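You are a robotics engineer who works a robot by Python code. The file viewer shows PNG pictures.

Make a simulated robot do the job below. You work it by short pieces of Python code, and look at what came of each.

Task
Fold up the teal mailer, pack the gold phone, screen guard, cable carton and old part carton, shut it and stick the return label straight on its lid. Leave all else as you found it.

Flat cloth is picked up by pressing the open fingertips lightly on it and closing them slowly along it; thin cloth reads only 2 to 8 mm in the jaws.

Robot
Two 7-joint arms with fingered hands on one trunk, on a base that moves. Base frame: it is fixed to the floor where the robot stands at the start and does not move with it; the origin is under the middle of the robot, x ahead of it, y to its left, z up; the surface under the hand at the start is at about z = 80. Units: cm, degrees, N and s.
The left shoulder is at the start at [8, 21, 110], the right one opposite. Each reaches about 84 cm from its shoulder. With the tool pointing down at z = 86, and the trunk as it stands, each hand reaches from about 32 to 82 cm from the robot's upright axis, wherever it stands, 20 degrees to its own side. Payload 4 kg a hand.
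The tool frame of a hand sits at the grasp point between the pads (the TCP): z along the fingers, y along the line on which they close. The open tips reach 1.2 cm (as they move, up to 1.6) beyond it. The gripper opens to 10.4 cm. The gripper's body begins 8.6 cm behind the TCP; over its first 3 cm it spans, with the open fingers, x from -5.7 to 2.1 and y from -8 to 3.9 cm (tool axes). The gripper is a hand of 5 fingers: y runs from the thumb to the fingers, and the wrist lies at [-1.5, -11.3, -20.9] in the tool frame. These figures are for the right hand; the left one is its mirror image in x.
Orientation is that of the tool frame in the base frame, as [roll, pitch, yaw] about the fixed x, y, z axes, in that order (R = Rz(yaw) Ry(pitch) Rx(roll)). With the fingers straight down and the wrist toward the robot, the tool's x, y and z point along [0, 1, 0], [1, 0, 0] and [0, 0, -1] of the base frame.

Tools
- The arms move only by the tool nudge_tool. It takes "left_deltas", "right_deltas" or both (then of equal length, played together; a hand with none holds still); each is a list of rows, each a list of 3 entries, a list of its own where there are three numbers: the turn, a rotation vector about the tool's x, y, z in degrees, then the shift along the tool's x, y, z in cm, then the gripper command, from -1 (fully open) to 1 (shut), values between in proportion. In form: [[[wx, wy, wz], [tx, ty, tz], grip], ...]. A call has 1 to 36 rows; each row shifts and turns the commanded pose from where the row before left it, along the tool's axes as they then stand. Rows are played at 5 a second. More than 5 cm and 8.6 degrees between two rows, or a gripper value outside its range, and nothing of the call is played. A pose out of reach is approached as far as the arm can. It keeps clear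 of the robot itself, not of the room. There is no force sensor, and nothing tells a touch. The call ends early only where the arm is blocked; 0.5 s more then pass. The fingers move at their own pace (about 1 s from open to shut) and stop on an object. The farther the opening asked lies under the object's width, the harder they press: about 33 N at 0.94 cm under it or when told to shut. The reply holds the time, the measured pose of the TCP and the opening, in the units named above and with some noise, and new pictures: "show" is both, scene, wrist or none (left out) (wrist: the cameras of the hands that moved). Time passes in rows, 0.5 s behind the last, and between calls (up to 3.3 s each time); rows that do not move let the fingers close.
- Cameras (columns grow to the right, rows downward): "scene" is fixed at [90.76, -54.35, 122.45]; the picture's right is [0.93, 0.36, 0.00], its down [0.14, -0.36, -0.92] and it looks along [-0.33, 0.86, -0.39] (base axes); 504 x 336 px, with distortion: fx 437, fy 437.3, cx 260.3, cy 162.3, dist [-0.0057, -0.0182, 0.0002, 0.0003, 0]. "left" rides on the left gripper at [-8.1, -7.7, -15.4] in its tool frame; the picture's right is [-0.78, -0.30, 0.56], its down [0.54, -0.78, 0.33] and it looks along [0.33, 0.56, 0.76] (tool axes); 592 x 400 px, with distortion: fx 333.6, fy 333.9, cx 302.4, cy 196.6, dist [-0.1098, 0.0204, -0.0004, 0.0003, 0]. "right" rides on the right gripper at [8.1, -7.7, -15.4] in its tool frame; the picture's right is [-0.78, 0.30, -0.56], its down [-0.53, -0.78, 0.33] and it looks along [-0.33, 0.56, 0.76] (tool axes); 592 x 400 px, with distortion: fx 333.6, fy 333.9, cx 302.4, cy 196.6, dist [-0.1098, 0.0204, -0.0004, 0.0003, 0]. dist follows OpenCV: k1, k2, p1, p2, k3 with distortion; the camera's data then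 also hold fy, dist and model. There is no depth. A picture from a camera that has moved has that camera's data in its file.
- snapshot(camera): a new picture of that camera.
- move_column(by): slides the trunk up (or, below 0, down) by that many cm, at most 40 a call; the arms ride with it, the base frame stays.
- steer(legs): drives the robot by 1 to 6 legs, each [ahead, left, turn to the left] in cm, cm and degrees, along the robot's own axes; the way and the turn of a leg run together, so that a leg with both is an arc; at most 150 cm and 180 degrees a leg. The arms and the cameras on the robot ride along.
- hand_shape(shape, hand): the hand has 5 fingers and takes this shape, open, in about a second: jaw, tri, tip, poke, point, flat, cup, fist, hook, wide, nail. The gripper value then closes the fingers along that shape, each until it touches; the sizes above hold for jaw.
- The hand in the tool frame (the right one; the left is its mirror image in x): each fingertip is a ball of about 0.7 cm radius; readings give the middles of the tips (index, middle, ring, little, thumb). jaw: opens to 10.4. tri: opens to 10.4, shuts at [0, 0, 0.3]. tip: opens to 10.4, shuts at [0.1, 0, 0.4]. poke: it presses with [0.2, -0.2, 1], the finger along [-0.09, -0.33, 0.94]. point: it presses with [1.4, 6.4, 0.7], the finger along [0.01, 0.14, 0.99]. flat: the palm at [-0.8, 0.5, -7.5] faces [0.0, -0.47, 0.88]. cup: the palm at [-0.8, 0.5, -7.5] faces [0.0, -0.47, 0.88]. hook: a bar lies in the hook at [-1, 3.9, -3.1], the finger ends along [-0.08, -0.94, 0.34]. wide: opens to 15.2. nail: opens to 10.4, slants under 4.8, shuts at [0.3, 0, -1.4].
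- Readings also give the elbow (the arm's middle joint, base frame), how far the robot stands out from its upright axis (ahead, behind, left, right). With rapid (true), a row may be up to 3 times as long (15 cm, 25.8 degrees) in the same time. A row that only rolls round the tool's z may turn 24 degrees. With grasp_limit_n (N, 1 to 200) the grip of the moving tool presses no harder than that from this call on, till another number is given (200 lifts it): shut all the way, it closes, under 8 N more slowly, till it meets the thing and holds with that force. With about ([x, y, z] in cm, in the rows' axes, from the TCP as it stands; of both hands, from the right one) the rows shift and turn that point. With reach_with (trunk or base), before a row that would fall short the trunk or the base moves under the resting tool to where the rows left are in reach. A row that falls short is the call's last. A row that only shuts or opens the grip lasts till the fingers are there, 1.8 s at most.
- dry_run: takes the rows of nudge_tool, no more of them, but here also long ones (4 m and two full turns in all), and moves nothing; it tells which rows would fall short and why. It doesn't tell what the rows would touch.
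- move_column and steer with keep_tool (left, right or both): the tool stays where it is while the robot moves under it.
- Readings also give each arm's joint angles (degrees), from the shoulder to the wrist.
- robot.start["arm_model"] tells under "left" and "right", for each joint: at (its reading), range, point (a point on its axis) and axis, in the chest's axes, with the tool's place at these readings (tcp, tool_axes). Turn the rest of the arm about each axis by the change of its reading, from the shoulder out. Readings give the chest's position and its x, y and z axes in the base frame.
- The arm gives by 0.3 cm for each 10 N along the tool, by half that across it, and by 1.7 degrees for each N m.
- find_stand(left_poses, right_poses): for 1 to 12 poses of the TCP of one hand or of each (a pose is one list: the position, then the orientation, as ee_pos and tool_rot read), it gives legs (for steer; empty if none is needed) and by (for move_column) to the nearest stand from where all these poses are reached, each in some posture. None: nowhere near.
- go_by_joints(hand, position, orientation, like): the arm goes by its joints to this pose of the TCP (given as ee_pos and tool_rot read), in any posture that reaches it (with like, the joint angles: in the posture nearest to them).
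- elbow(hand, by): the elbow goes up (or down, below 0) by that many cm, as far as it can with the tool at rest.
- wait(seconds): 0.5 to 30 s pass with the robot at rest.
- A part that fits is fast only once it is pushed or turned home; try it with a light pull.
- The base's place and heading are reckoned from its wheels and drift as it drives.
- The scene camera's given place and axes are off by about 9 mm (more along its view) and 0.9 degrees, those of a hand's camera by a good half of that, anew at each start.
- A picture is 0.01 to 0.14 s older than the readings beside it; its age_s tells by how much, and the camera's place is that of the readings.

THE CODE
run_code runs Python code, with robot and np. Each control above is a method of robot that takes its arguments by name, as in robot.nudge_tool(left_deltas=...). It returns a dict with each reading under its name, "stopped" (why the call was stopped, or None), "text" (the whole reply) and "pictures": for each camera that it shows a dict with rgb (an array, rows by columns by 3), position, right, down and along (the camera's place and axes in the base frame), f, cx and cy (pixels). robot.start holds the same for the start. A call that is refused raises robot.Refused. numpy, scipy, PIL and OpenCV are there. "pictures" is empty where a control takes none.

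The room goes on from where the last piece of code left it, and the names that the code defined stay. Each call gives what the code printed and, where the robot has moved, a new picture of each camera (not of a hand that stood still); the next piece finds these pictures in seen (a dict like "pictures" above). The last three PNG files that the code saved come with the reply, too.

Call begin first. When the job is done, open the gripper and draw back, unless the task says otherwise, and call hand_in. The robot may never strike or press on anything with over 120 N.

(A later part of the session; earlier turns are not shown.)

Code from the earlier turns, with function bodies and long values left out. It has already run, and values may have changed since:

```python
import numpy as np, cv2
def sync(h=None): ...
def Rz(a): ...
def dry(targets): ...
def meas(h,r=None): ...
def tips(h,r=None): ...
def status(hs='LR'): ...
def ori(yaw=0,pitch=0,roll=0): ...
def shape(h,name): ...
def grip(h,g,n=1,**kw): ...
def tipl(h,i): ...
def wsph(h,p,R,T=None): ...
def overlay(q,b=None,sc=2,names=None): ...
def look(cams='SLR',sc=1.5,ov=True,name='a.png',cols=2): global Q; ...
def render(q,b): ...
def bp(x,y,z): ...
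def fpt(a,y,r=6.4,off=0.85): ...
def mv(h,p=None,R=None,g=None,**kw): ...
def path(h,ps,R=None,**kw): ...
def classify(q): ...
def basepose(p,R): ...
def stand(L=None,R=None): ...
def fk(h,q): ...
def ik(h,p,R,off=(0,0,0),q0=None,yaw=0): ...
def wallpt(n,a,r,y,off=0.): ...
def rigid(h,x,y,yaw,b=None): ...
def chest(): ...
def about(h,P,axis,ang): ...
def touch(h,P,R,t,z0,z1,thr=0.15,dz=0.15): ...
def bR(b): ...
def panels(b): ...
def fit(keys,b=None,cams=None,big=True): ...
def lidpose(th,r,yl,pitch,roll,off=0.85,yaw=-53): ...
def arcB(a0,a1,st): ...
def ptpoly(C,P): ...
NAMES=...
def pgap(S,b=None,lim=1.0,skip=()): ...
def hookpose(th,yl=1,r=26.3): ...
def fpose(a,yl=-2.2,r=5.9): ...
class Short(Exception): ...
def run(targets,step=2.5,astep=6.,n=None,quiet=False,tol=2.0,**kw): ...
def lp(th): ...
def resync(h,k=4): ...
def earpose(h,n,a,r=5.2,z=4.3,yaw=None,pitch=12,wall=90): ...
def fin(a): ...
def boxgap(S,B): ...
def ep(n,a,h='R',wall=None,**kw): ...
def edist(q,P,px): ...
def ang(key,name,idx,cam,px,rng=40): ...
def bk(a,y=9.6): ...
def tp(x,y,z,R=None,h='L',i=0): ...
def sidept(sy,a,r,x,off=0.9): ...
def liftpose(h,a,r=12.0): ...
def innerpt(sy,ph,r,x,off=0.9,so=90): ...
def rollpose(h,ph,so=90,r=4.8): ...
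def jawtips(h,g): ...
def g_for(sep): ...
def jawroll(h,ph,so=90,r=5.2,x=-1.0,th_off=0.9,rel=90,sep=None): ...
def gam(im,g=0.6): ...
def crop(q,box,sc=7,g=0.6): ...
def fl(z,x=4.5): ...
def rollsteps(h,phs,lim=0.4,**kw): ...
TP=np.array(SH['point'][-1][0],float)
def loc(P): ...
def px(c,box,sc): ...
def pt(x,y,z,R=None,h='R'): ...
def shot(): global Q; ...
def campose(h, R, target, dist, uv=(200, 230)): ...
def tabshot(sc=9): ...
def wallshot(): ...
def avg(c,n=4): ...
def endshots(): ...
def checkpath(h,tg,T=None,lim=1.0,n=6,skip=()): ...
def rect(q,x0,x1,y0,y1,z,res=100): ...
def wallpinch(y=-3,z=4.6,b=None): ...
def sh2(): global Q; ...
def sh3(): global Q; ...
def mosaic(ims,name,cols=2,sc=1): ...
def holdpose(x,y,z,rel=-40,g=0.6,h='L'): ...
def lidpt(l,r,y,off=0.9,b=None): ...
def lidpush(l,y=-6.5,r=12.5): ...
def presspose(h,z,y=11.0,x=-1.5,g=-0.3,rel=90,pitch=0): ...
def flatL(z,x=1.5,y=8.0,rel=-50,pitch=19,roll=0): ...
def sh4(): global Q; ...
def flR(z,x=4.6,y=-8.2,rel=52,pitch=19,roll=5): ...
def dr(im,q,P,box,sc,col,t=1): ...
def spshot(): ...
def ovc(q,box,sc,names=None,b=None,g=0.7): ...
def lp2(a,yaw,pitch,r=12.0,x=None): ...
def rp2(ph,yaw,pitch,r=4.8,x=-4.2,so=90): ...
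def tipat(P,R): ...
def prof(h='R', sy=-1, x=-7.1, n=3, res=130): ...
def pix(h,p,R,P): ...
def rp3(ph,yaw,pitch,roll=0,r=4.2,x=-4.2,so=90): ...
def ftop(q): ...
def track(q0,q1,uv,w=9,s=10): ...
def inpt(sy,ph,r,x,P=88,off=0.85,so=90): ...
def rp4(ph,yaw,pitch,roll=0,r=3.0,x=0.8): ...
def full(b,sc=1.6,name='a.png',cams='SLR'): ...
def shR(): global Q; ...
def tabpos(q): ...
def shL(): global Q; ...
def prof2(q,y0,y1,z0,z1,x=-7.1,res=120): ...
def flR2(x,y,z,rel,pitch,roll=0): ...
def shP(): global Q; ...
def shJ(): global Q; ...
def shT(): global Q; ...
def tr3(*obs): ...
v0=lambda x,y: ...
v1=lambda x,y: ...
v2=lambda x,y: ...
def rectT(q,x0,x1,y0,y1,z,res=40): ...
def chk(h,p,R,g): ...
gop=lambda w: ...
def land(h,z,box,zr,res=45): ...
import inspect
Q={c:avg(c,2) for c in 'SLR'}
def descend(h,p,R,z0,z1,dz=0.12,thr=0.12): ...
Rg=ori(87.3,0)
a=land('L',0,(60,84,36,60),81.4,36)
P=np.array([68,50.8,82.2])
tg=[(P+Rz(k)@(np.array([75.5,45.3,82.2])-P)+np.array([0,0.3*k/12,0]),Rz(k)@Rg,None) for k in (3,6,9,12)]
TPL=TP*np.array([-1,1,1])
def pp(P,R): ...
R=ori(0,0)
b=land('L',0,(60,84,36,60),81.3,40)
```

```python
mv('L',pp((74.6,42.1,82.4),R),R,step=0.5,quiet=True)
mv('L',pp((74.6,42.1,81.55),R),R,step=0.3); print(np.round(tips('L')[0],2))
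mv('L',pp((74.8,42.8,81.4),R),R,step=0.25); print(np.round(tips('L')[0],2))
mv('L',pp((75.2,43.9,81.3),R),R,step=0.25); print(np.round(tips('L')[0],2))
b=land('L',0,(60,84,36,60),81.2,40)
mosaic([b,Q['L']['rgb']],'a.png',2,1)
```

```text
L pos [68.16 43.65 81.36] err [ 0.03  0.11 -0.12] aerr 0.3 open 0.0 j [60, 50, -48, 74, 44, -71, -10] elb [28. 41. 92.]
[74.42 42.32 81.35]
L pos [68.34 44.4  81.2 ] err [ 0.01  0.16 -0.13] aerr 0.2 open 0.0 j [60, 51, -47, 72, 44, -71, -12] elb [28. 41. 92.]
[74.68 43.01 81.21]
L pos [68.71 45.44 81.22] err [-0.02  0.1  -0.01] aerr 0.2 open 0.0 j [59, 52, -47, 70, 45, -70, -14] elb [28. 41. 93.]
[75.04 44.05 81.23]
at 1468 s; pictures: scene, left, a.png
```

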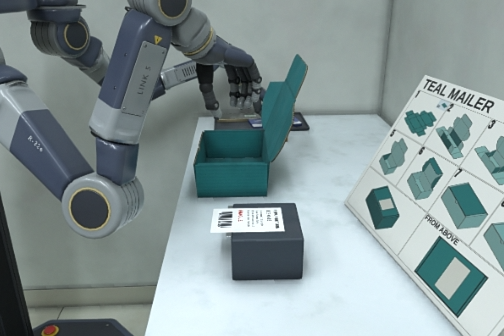

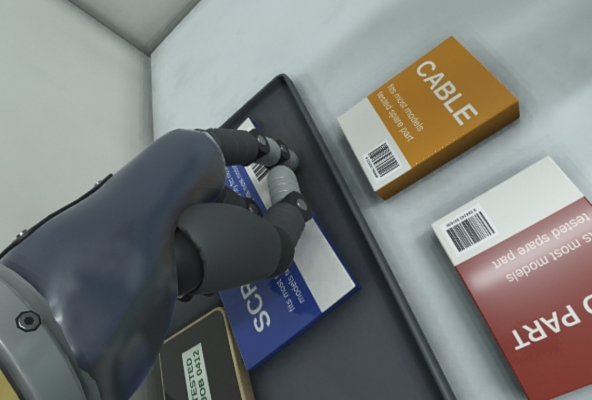

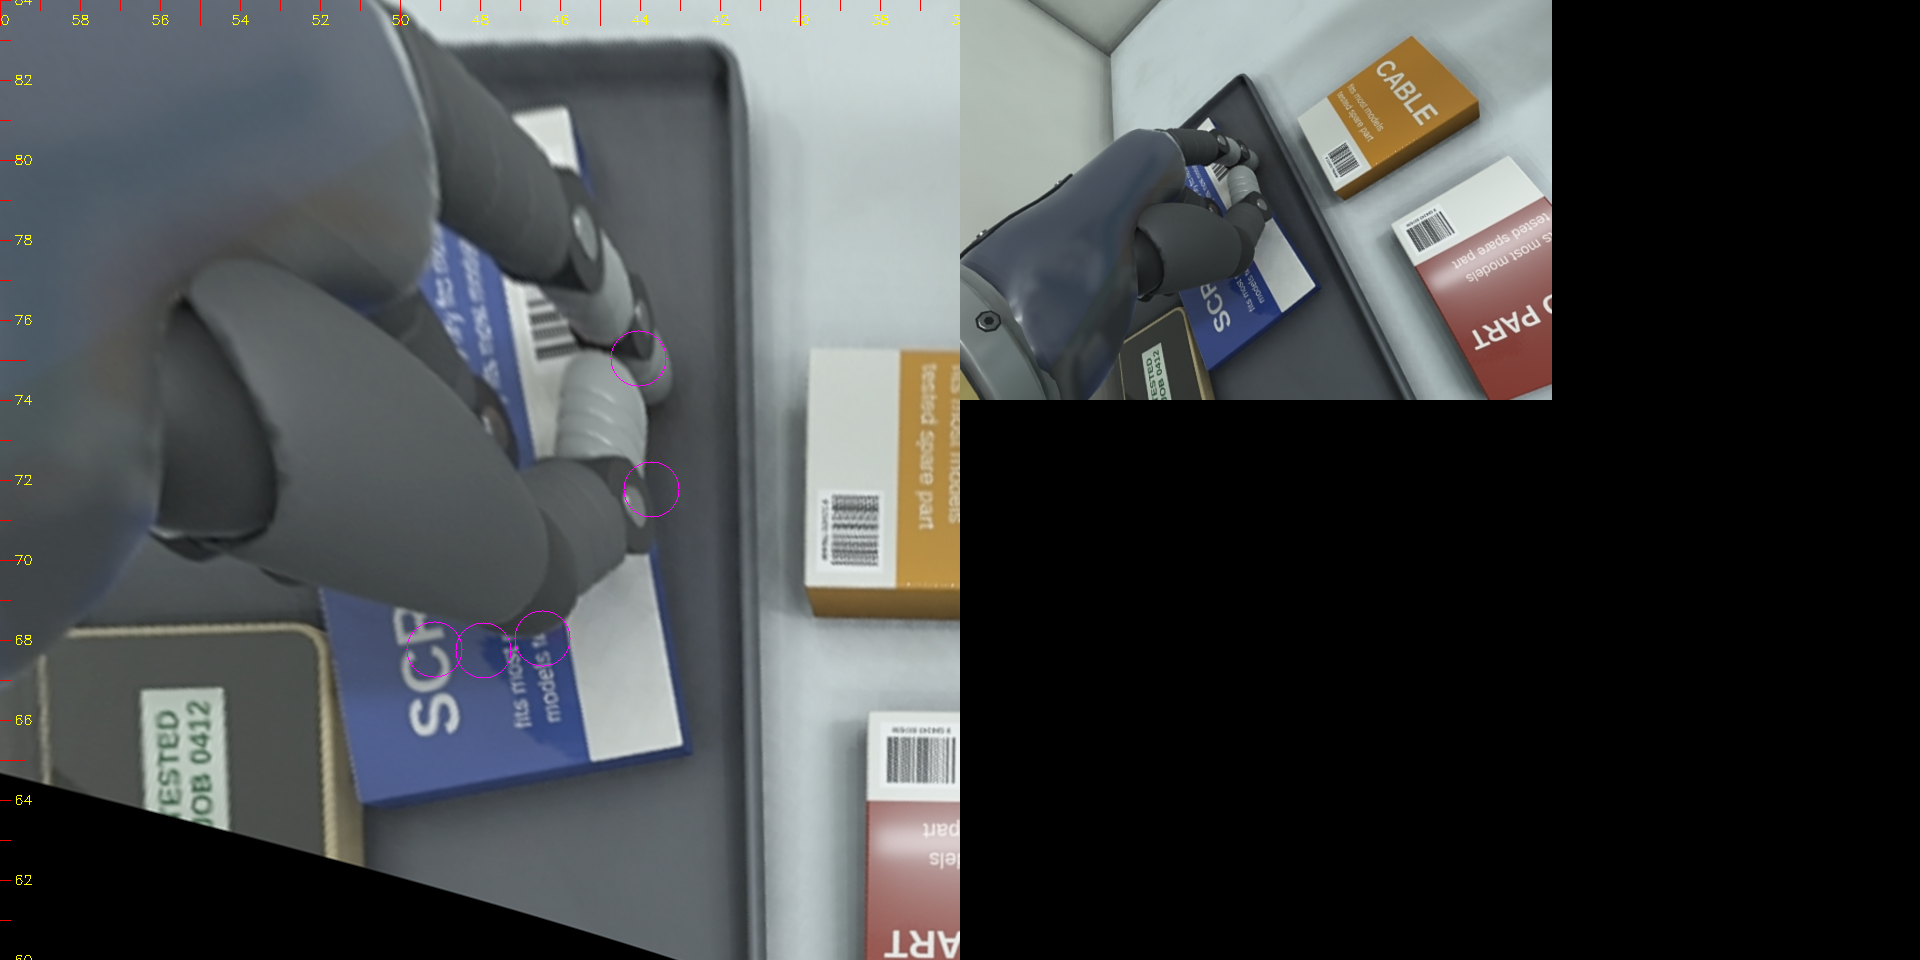

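```python
mv('L',pp((75.2,43.5,81.5),R),R,quiet=True)
mv('L',pp((75.0,43.5,88),R),R,quiet=True)
shape('L','jaw')
Rg=ori(100,0,-3)
print(chk('L',np.array([73.3,48.5,81.6]),Rg,gop(9.3)))
print(dry({'L':[(np.array([68,46,88]),ori(45,0),None),(np.array([73.3,48.5,85]),Rg,None),(np.array([73.3,48.5,81.5]),Rg,None)]}))
run({'L':[(np.array([68,46,88]),ori(45,0),gop(9.3)),(np.array([73.3,48.5,86]),Rg,None),(np.array([73.3,48.5,83.1]),Rg,None)]})
b=land('L',0,(60,84,36,60),81.2,40); print(np.round(tips('L'),2))
mosaic([b,Q['L']['rgb']],'a.png',2,1)
```

```text
('ymax 55.9 md2', {}, (0.0, [28, 72, -55, 28, 14, -90, 96], [43.0, 36.0, 102.0], [73.0, 37.0, 102.0]), [[72.9, 53.5, 81.3], [71.4, 53.4, 81.2], [69.7, 52.7, 81.2], [68.2, 52.1, 82.6], [74.3, 43.4, 81.4]])
every row is in reach
left fingertips at the last pose, as now bent (base frame): [[43.8, 79.8, 81.2], [42.3, 78.7, 81.0], [40.9, 77.8, 81.3], [39.8, 76.6, 83.0], [49.9, 69.7, 81.2]]
L pos [73.16 48.57 83.  ] err [-0.14  0.07 -0.1 ] aerr 0.3 open 9.09 j [27, 70, -40, 33, 0, -94, 92] elb [ 42.  35. 100.]
[[72.82 53.93 82.65]
 [71.15 53.69 82.59]
 [69.48 53.44 82.88]
 [67.93 52.85 84.42]
 [74.07 43.31 82.69]]
at 1475 s; pictures: scene, left, a.png
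```

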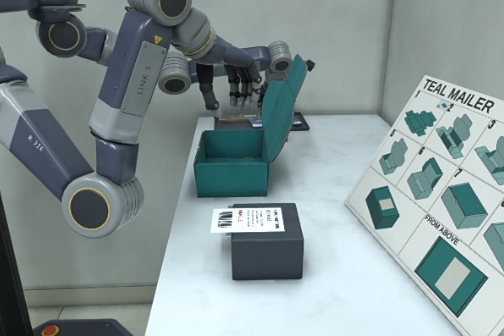

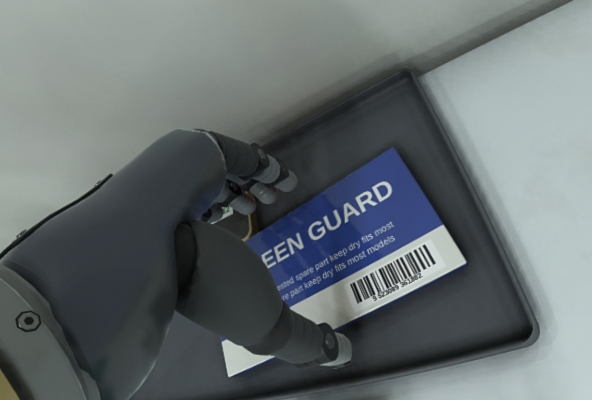

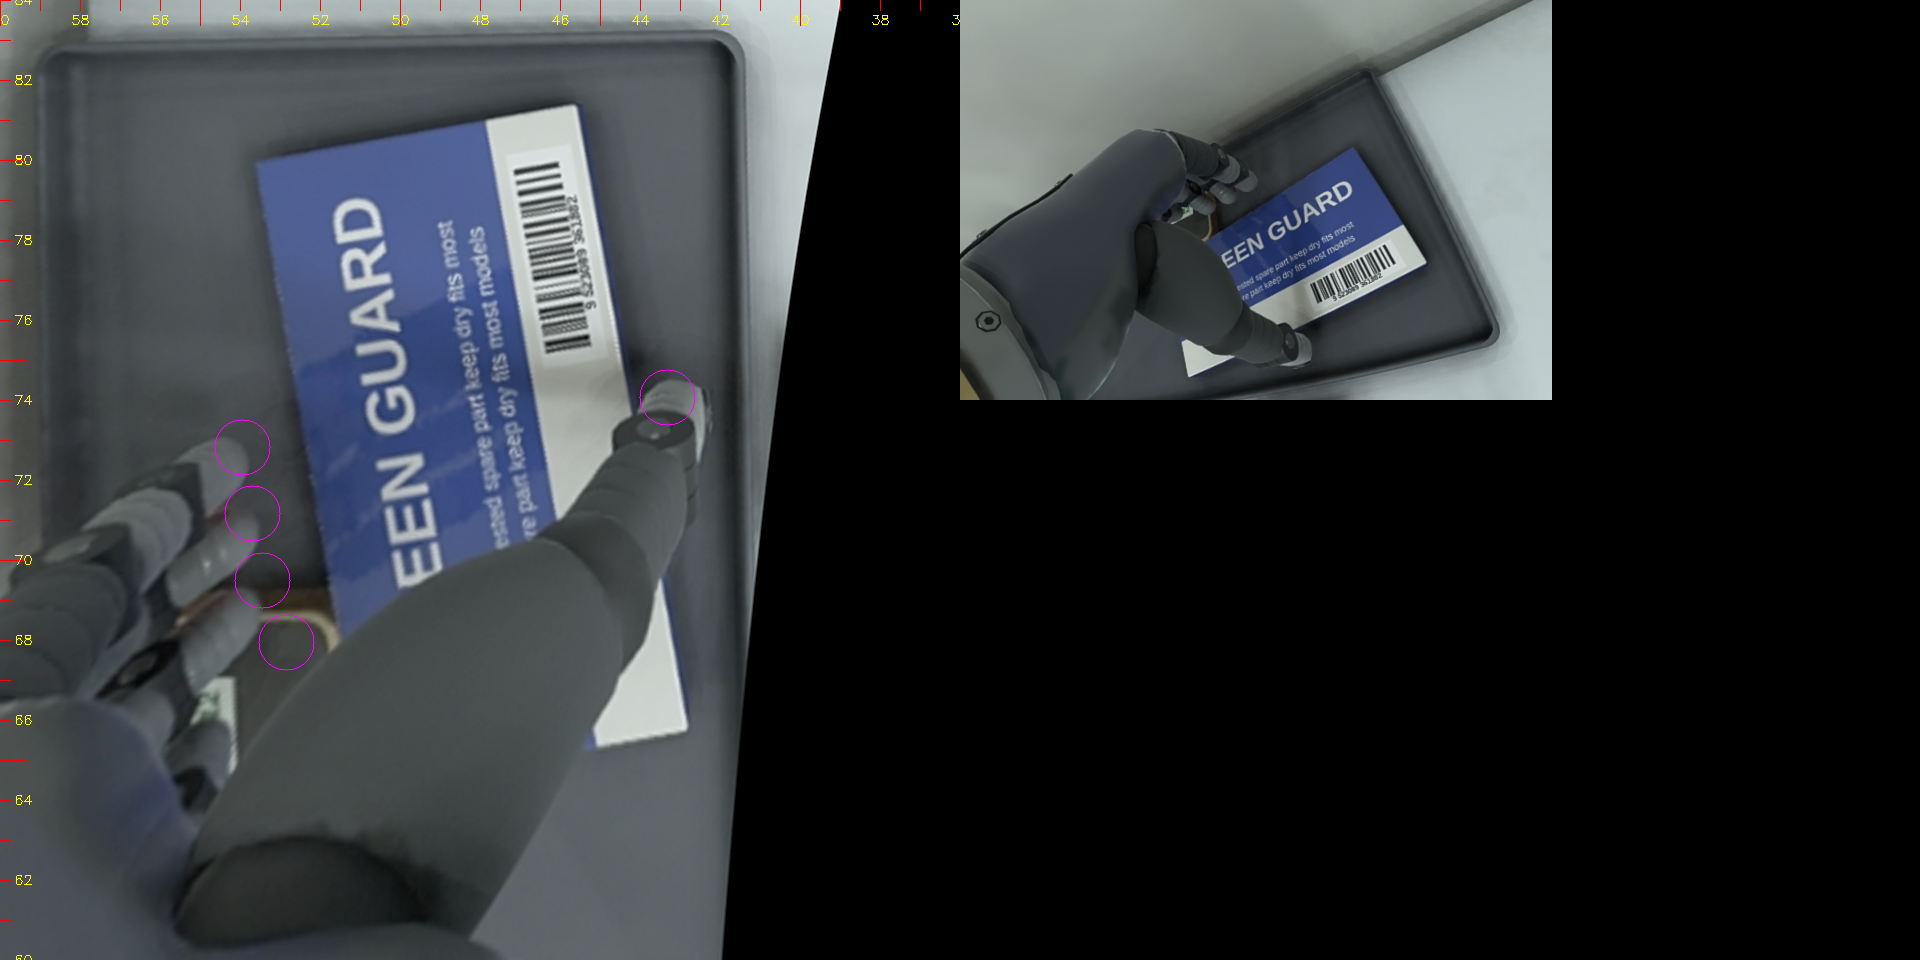

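```python
mv('L',np.array([73.7,48.3,82.9]),Rg,step=0.4,quiet=True)
mv('L',np.array([73.7,48.3,81.5]),Rg,step=0.35); print(np.round(tips('L'),2))
if meas('L')[0][2]<81.75:
    grip('L',1,n=5,grasp_limit_n=12); status('L'); print(np.round(tips('L'),2))
    mv('L',np.array([73.7,48.3,83.5]),Rg,step=0.5)
Q['L']=avg('L',2); mosaic([Q['L']['rgb']],'a.png',1,1.6)
```

```text
L pos [73.57 48.28 81.51] err [-0.13 -0.02  0.01] aerr 0.5 open 9.06 j [26, 69, -40, 30, 0, -91, 93] elb [ 42.  34. 100.]
[[73.25 53.63 81.18]
 [71.58 53.41 81.17]
 [69.9  53.15 81.4 ]
 [68.35 52.55 82.94]
 [74.48 43.02 81.18]]
L pos [73.61 48.27 81.52] err [-0.09 -0.03  0.02] aerr 0.6 open 7.48 j [26, 69, -40, 30, 0, -91, 93] elb [ 42.  34. 100.]
[[73.46 52.84 81.16]
 [71.73 52.47 81.22]
 [70.07 52.21 81.4 ]
 [68.57 51.57 82.53]
 [74.54 43.74 81.17]]
L pos [73.44 48.18 83.36] err [-0.26 -0.12 -0.14] aerr 0.2 open 7.38 j [27, 70, -40, 32, 0, -94, 92] elb [ 42.  34. 100.]
at 1480 s; pictures: scene, left, a.png
```

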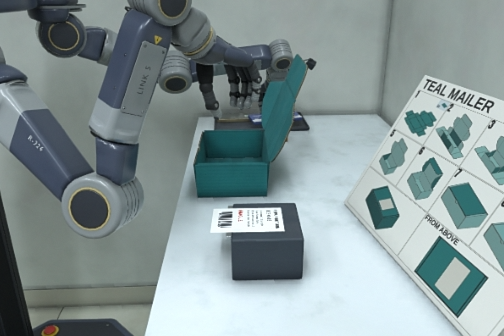

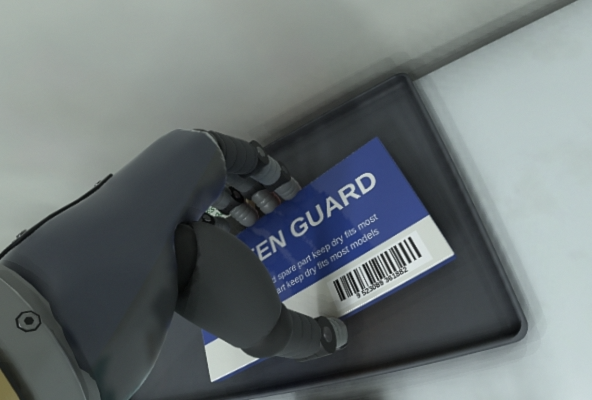

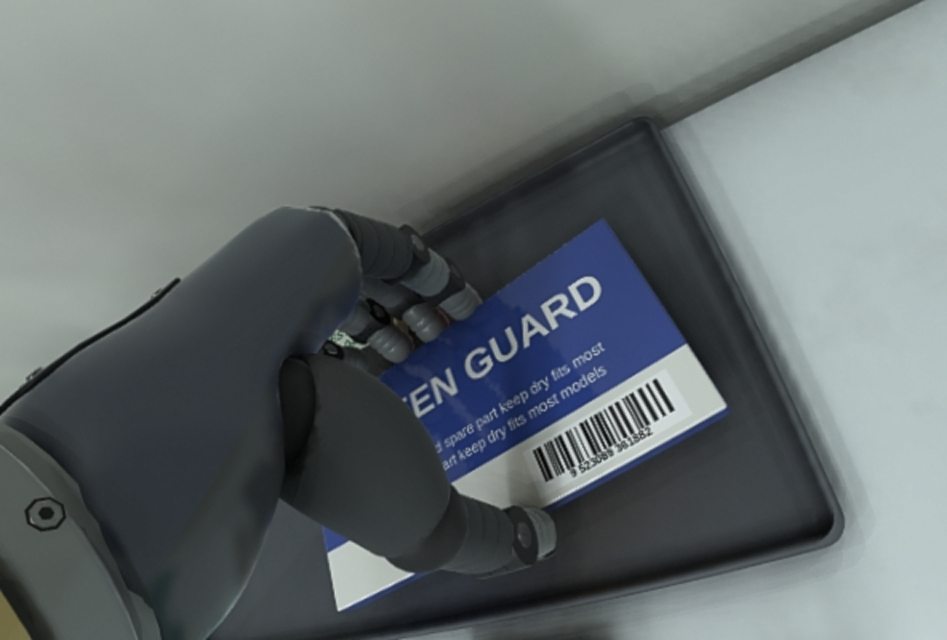

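```python
a=Q['L']['rgb']
mv('L',np.array([73.2,47.8,86]),Rg,step=0.7)
Q['L']=avg('L',2); Q['S']=avg('S',2); mosaic([a,Q['L']['rgb'],crop(Q['S'],(200,80,340,160),4)],'a.png',2,1.5)
```

```text
L pos [73.13 47.86 85.89] err [-0.07  0.06 -0.11] aerr 0.2 open 7.51 j [28, 71, -40, 37, 0, -98, 91] elb [ 42.  35. 101.]
at 1481 s; pictures: scene, left, a.png
```

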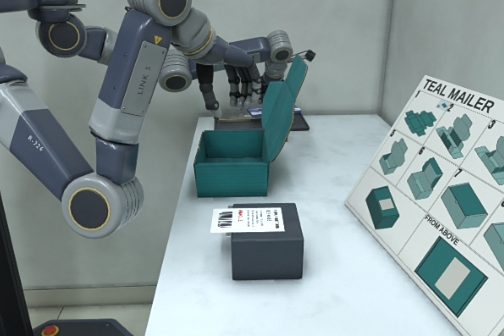

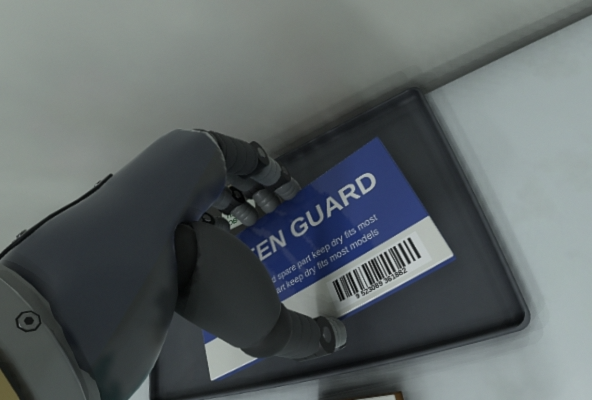

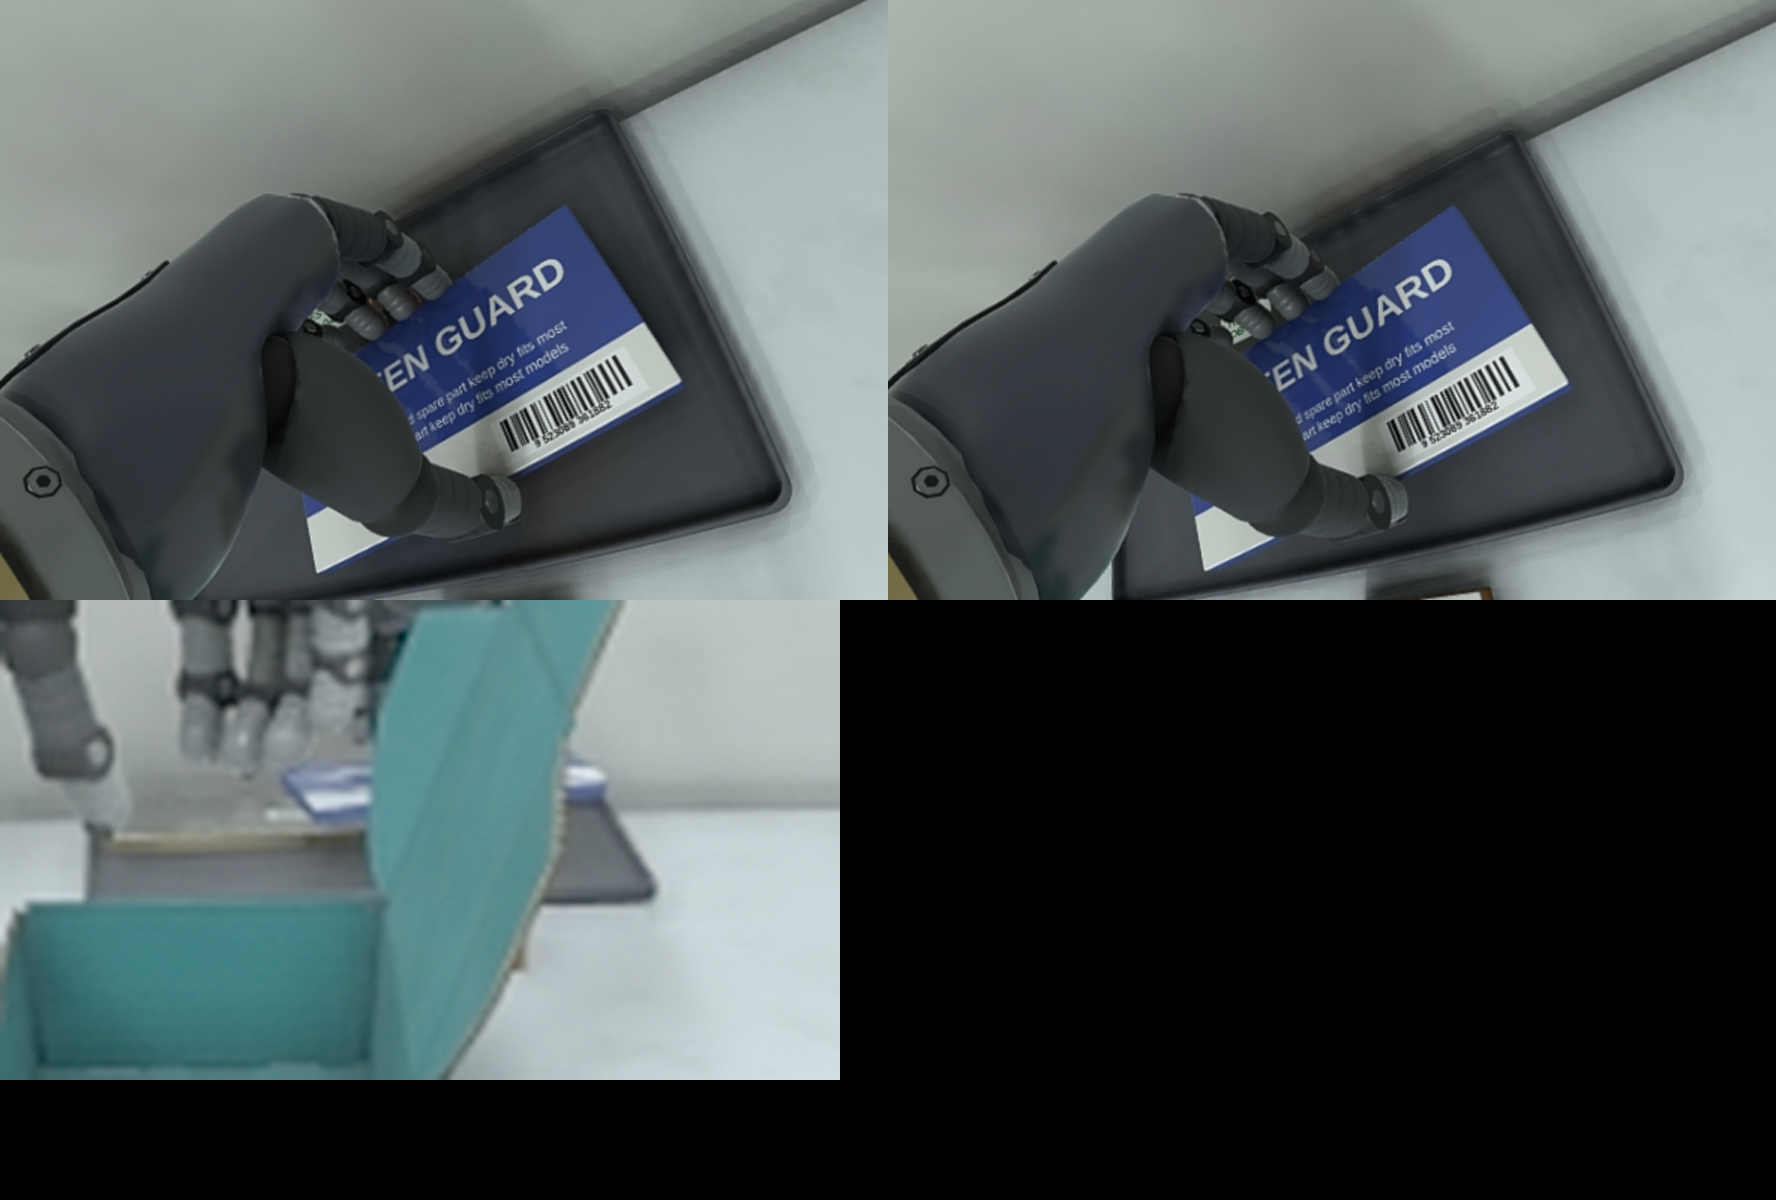

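```python
R0=ori(0,0,-3)
tg=[(np.array([66,44,87]),ori(70,0,-3),None),(np.array([58,37,87]),ori(30,0,-3),None),(np.array([52.2,29.2,86]),R0,None),(np.array([52.2,29.2,82.3]),R0,None)]
print(dry({'L':tg})); checkpath('L',tg,lim=3)
run({'L':tg},step=1.5,astep=5)
b=land('L',0,(44,66,14,44),81.8,30)
mosaic([b,Q['L']['rgb']],'a.png',2,1)
```

```text
every row is in reach
left fingertips at the last pose, as now bent (base frame): [[39.7, 49.5, 81.7], [39.1, 51.0, 81.6], [38.3, 52.6, 81.9], [37.2, 53.9, 83.1], [31.2, 46.3, 81.7]]
{} minz 84.9 disp 53.5 tray 0.9 other 37.9 (0.0, [47, 54, -47, 80, 6, -102, 67], [34.0, 39.0, 93.0], [60.0, 34.0, 108.0])
{} minz 85.8 disp 46.7 tray 1.8 other 33.0 (0.0, [69, 42, -57, 110, 23, -95, 35], [24.0, 40.0, 89.0], [47.0, 34.0, 108.0])
{} minz 84.8 disp 42.9 tray 2.1 other 31.5 (0.0, [86, 42, -75, 123, 43, -87, 17], [18.0, 41.0, 89.0], [41.0, 32.0, 107.0])
{} minz 81.1 disp 41.9 tray 6.5 other 31.7 (0.0, [61, 13, -38, 121, 23, -95, -10], [20.0, 26.0, 82.0], [41.0, 32.0, 103.0])
L pos [52.18 29.16 81.99] err [-0.02 -0.04 -0.31] aerr 0.3 open 7.57 j [86, 22, -69, 122, 29, -89, 0] elb [16. 31. 84.]
at 1487 s; pictures: scene, left, a.png
```

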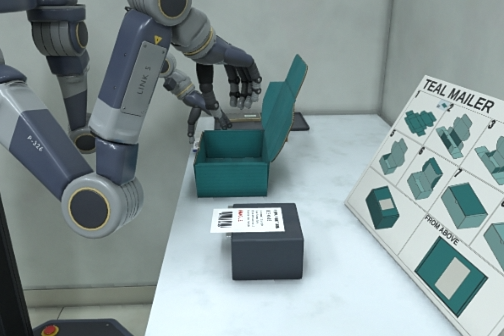

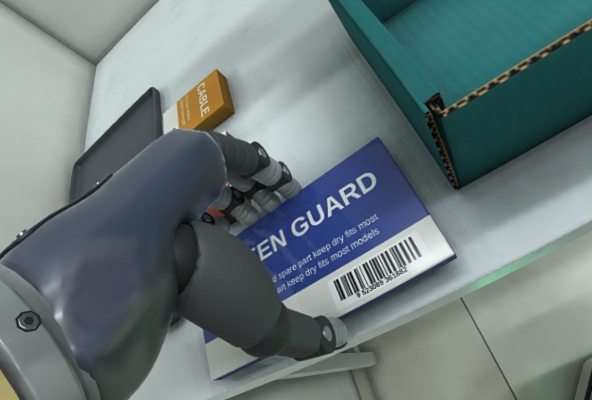

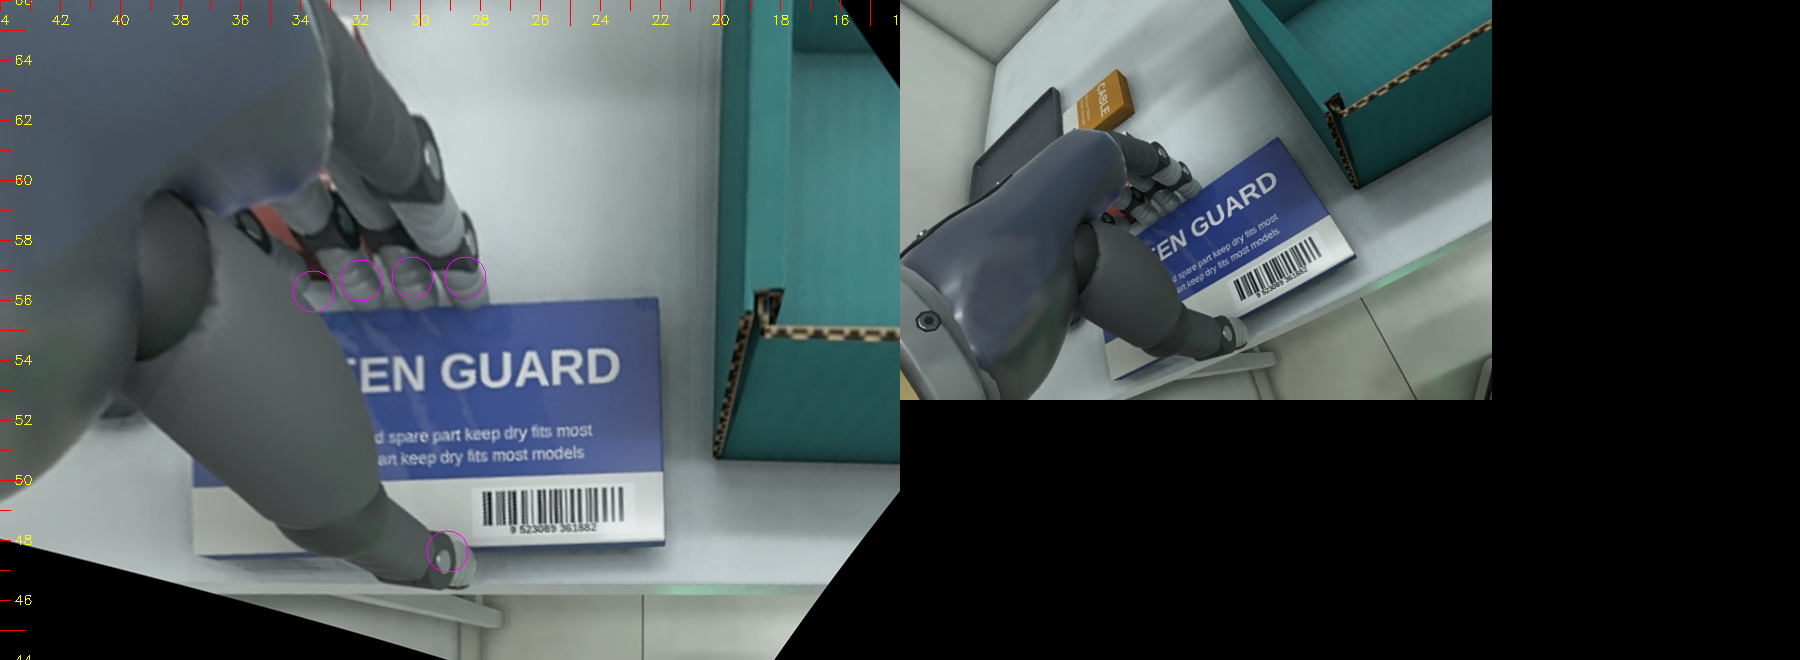

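```python
mv('L',np.array([52.3,29.2,81.4]),R0,step=0.3)
grip('L',gop(9.0),n=4)
mv('L',np.array([52.3,29.2,86]),R0,step=1,quiet=True)
a=land('L',0,(44,70,14,44),81.1,28)
run({'L':[(np.array([60,45,89]),ori(0,0),None)]})
shape('L','point')
Rp=ori(0,0,25)
print(chk('L',pp((69.3,57.4,81.2),Rp),Rp,1)[2])
for r_ in (20,30,40):
  for yw in (0,20,40):
    Rp=ori(yw,0,r_); S=wsph('L',pp((69.3,57.5,81.2),Rp),Rp); ym=S[:,1]+S[:,3]; o=np.argsort(-ym)[:3]
    print(r_,yw,[(NAMES[i],round(ym[i],1)) for i in o],'minz',[(NAMES[i],round(S[i,2]-S[i,3],1)) for i in np.argsort(S[:,2]-S[:,3])[:3]],ik('L',pp((69.3,57.5,81.2),Rp),Rp)[:2])
mosaic([a],'a.png',1,1)
```

```text
L pos [52.29 29.25 81.17] err [-0.01  0.05 -0.23] aerr 0.6 open 7.57 j [88, 20, -71, 121, 27, -88, -2] elb [16. 30. 83.]
L pos [59.82 45.01 88.85] err [-0.18  0.01 -0.15] aerr 0.2 open 8.84 j [74, 52, -48, 92, 51, -86, -8] elb [23. 43. 93.]
(0.0, [74, 53, -57, 73, 35, -61, -25], [24.0, 44.0, 93.0], [51.0, 51.0, 101.0])
20 0 [('lt2', np.float64(62.1)), ('lt3', np.float64(61.8)), ('lt1', np.float64(61.7))] minz [('ix5', np.float64(80.6)), ('ix4', np.float64(81.9)), ('th5', np.float64(82.9))] (0.0, [73, 54, -54, 70, 40, -62, -27])
20 20 [('lt2', np.float64(60.8)), ('lt1', np.float64(60.3)), ('lt3', np.float64(60.0))] minz [('ix5', np.float64(80.6)), ('ix4', np.float64(81.9)), ('th5', np.float64(82.9))] (0.0, [69, 52, -57, 75, 21, -70, 3])
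20 40 [('lt2', np.float64(59.2)), ('lt1', np.float64(58.6)), ('ix5', np.float64(58.4))] minz [('ix5', np.float64(80.6)), ('ix4', np.float64(81.9)), ('th5', np.float64(82.9))] (0.0, [60, 55, -59, 71, 11, -82, 29])
30 0 [('lt2', np.float64(60.9)), ('lt3', np.float64(60.6)), ('rg2', np.float64(60.4))] minz [('ix5', np.float64(80.6)), ('ix4', np.float64(81.8)), ('th5', np.float64(82.6))] (0.0, [75, 51, -60, 76, 29, -60, -23])
30 20 [('lt2', np.float64(59.6)), ('rg2', np.float64(59.0)), ('lt1', np.float64(58.9))] minz [('ix5', np.float64(80.6)), ('ix4', np.float64(81.8)), ('th5', np.float64(82.6))] (0.0, [67, 52, -62, 77, 11, -72, 7])
30 40 [('ix5', np.float64(58.3)), ('lt2', np.float64(58.2)), ('ix4', np.float64(57.9))] minz [('ix5', np.float64(80.6)), ('ix4', np.float64(81.8)), ('th5', np.float64(82.6))] (0.0, [56, 58, -64, 68, 6, -86, 30])
40 0 [('lt2', np.float64(59.6)), ('rg2', np.float64(59.4)), ('lt3', np.float64(59.2))] minz [('ix5', np.float64(80.6)), ('ix4', np.float64(81.6)), ('th5', np.float64(82.3))] (0.0, [75, 49, -64, 80, 16, -57, -18])
40 20 [('lt2', np.float64(58.4)), ('ix5', np.float64(58.2)), ('rg2', np.float64(58.1))] minz [('ix5', np.float64(80.6)), ('ix4', np.float64(81.6)), ('th5', np.float64(82.3))] (0.0, [65, 53, -68, 77, 2, -74, 11])
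40 40 [('ix5', np.float64(58.3)), ('ix4', np.float64(57.7)), ('lt2', np.float64(57.3))] minz [('ix5', np.float64(80.6)), ('ix4', np.float64(81.6)), ('th5', np.float64(82.3))] (0.0, [52, 60, -69, 64, 3, -89, 31])
at 1495 s; pictures: scene, left, a.png
```

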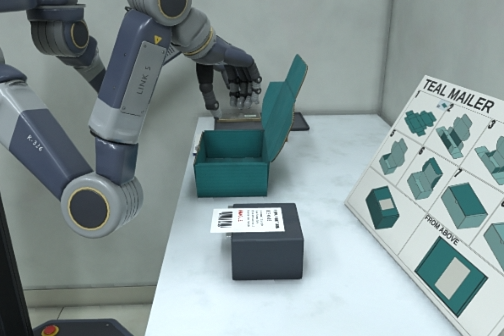

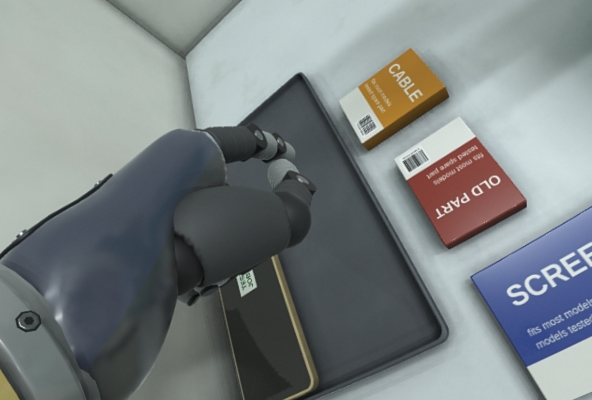

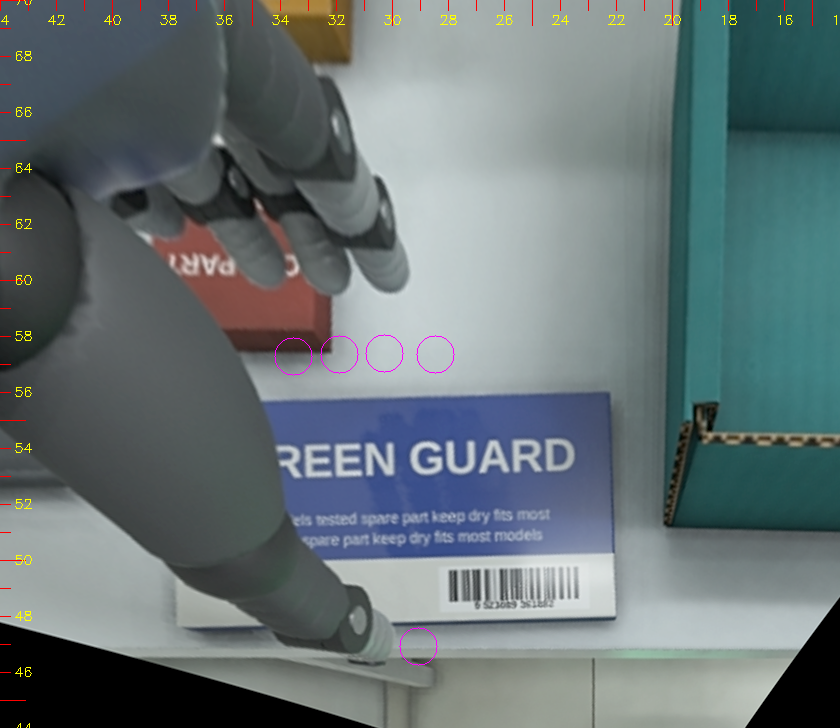

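```python
Rp=ori(75,10,0)
p=pp((69.3,56.5,85),Rp)
S=wsph('L',p,Rp); print((S[:,1]+S[:,3]).max(), ik('L',p,Rp), pgap(S,lim=3))
run({'L':[(np.array([64,47,88]),ori(40,5),None),(p,Rp,None)]})
b=land('L',0,(50,84,38,62),81.2,34)
mosaic([b,crop(Q['L'],(150,100,450,400),3)],'a.png',2,1)
```

```text
57.44041769306964 (0.0, [50, 54, -54, 72, -3, -92, 71], [33.0, 40.0, 93.0], [61.0, 37.0, 102.0]) {}
L pos [66.18 50.68 83.69] err [-0.09 -0.05 -0.12] aerr 0.8 open 9.62 j [49, 51, -51, 74, -7, -92, 70] elb [31. 39. 92.]
at 1499 s; pictures: scene, left, a.png
```

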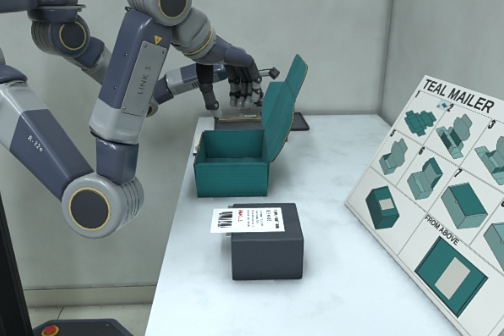

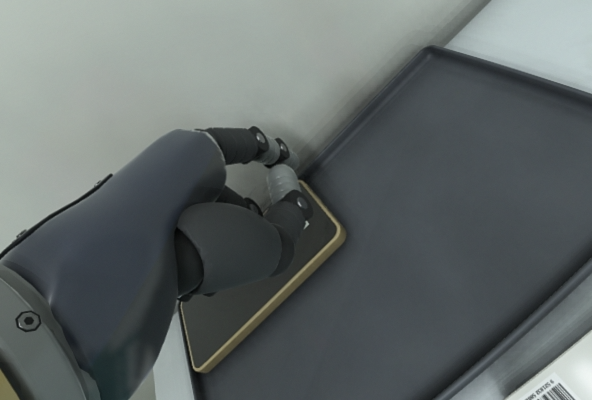

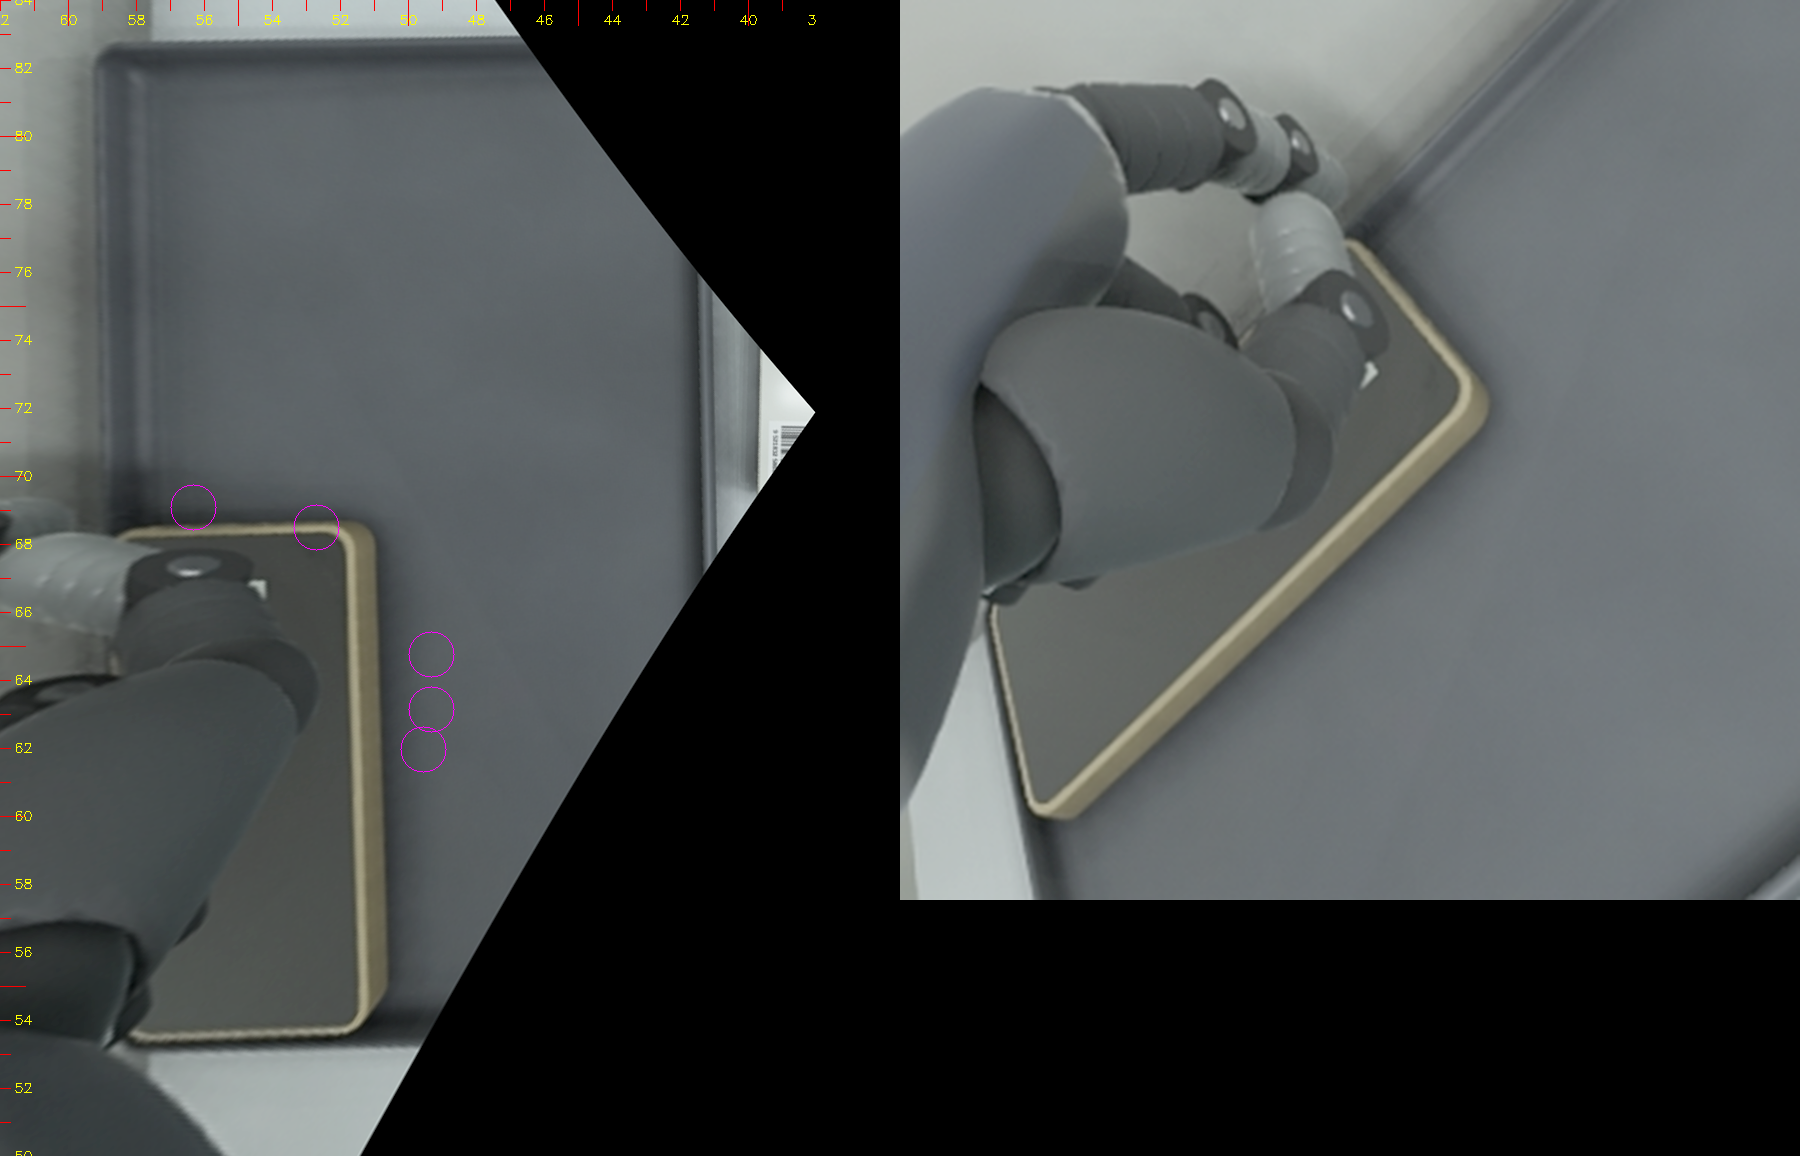

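```python
R=ori(20,0)
run({'L':[(pp((66,48,86),ori(45,5)),ori(45,5),None),(pp((66,43,84),R),R,None),(pp((66,42.9,82.2),R),R,None)]},quiet=True)
mv('L',pp((66,42.9,81.25),R),R,step=0.3); print(np.round(tips('L')[0],2))
a=land('L',0,(50,84,34,60),81.0,30)
mv('L',pp((65.8,41.15,81.25),R),R,step=0.25); print(np.round(tips('L')[0],2))
b=land('L',0,(50,84,34,60),81.0,30)
mosaic([a,b],'a.png',2,1)
```

```text
L pos [59.35 42.01 81.02] err [-0.08 -0.03 -0.16] aerr 0.3 open 9.62 j [75, 38, -59, 99, 26, -79, 14] elb [20. 38. 88.]
[65.71 42.9  80.99]
L pos [59.2  40.35 81.07] err [-0.02  0.06 -0.11] aerr 0.5 open 0.01 j [74, 36, -60, 102, 24, -81, 16] elb [21. 37. 87.]
[65.57 41.25 81.06]
at 1504 s; pictures: scene, left, a.png
```

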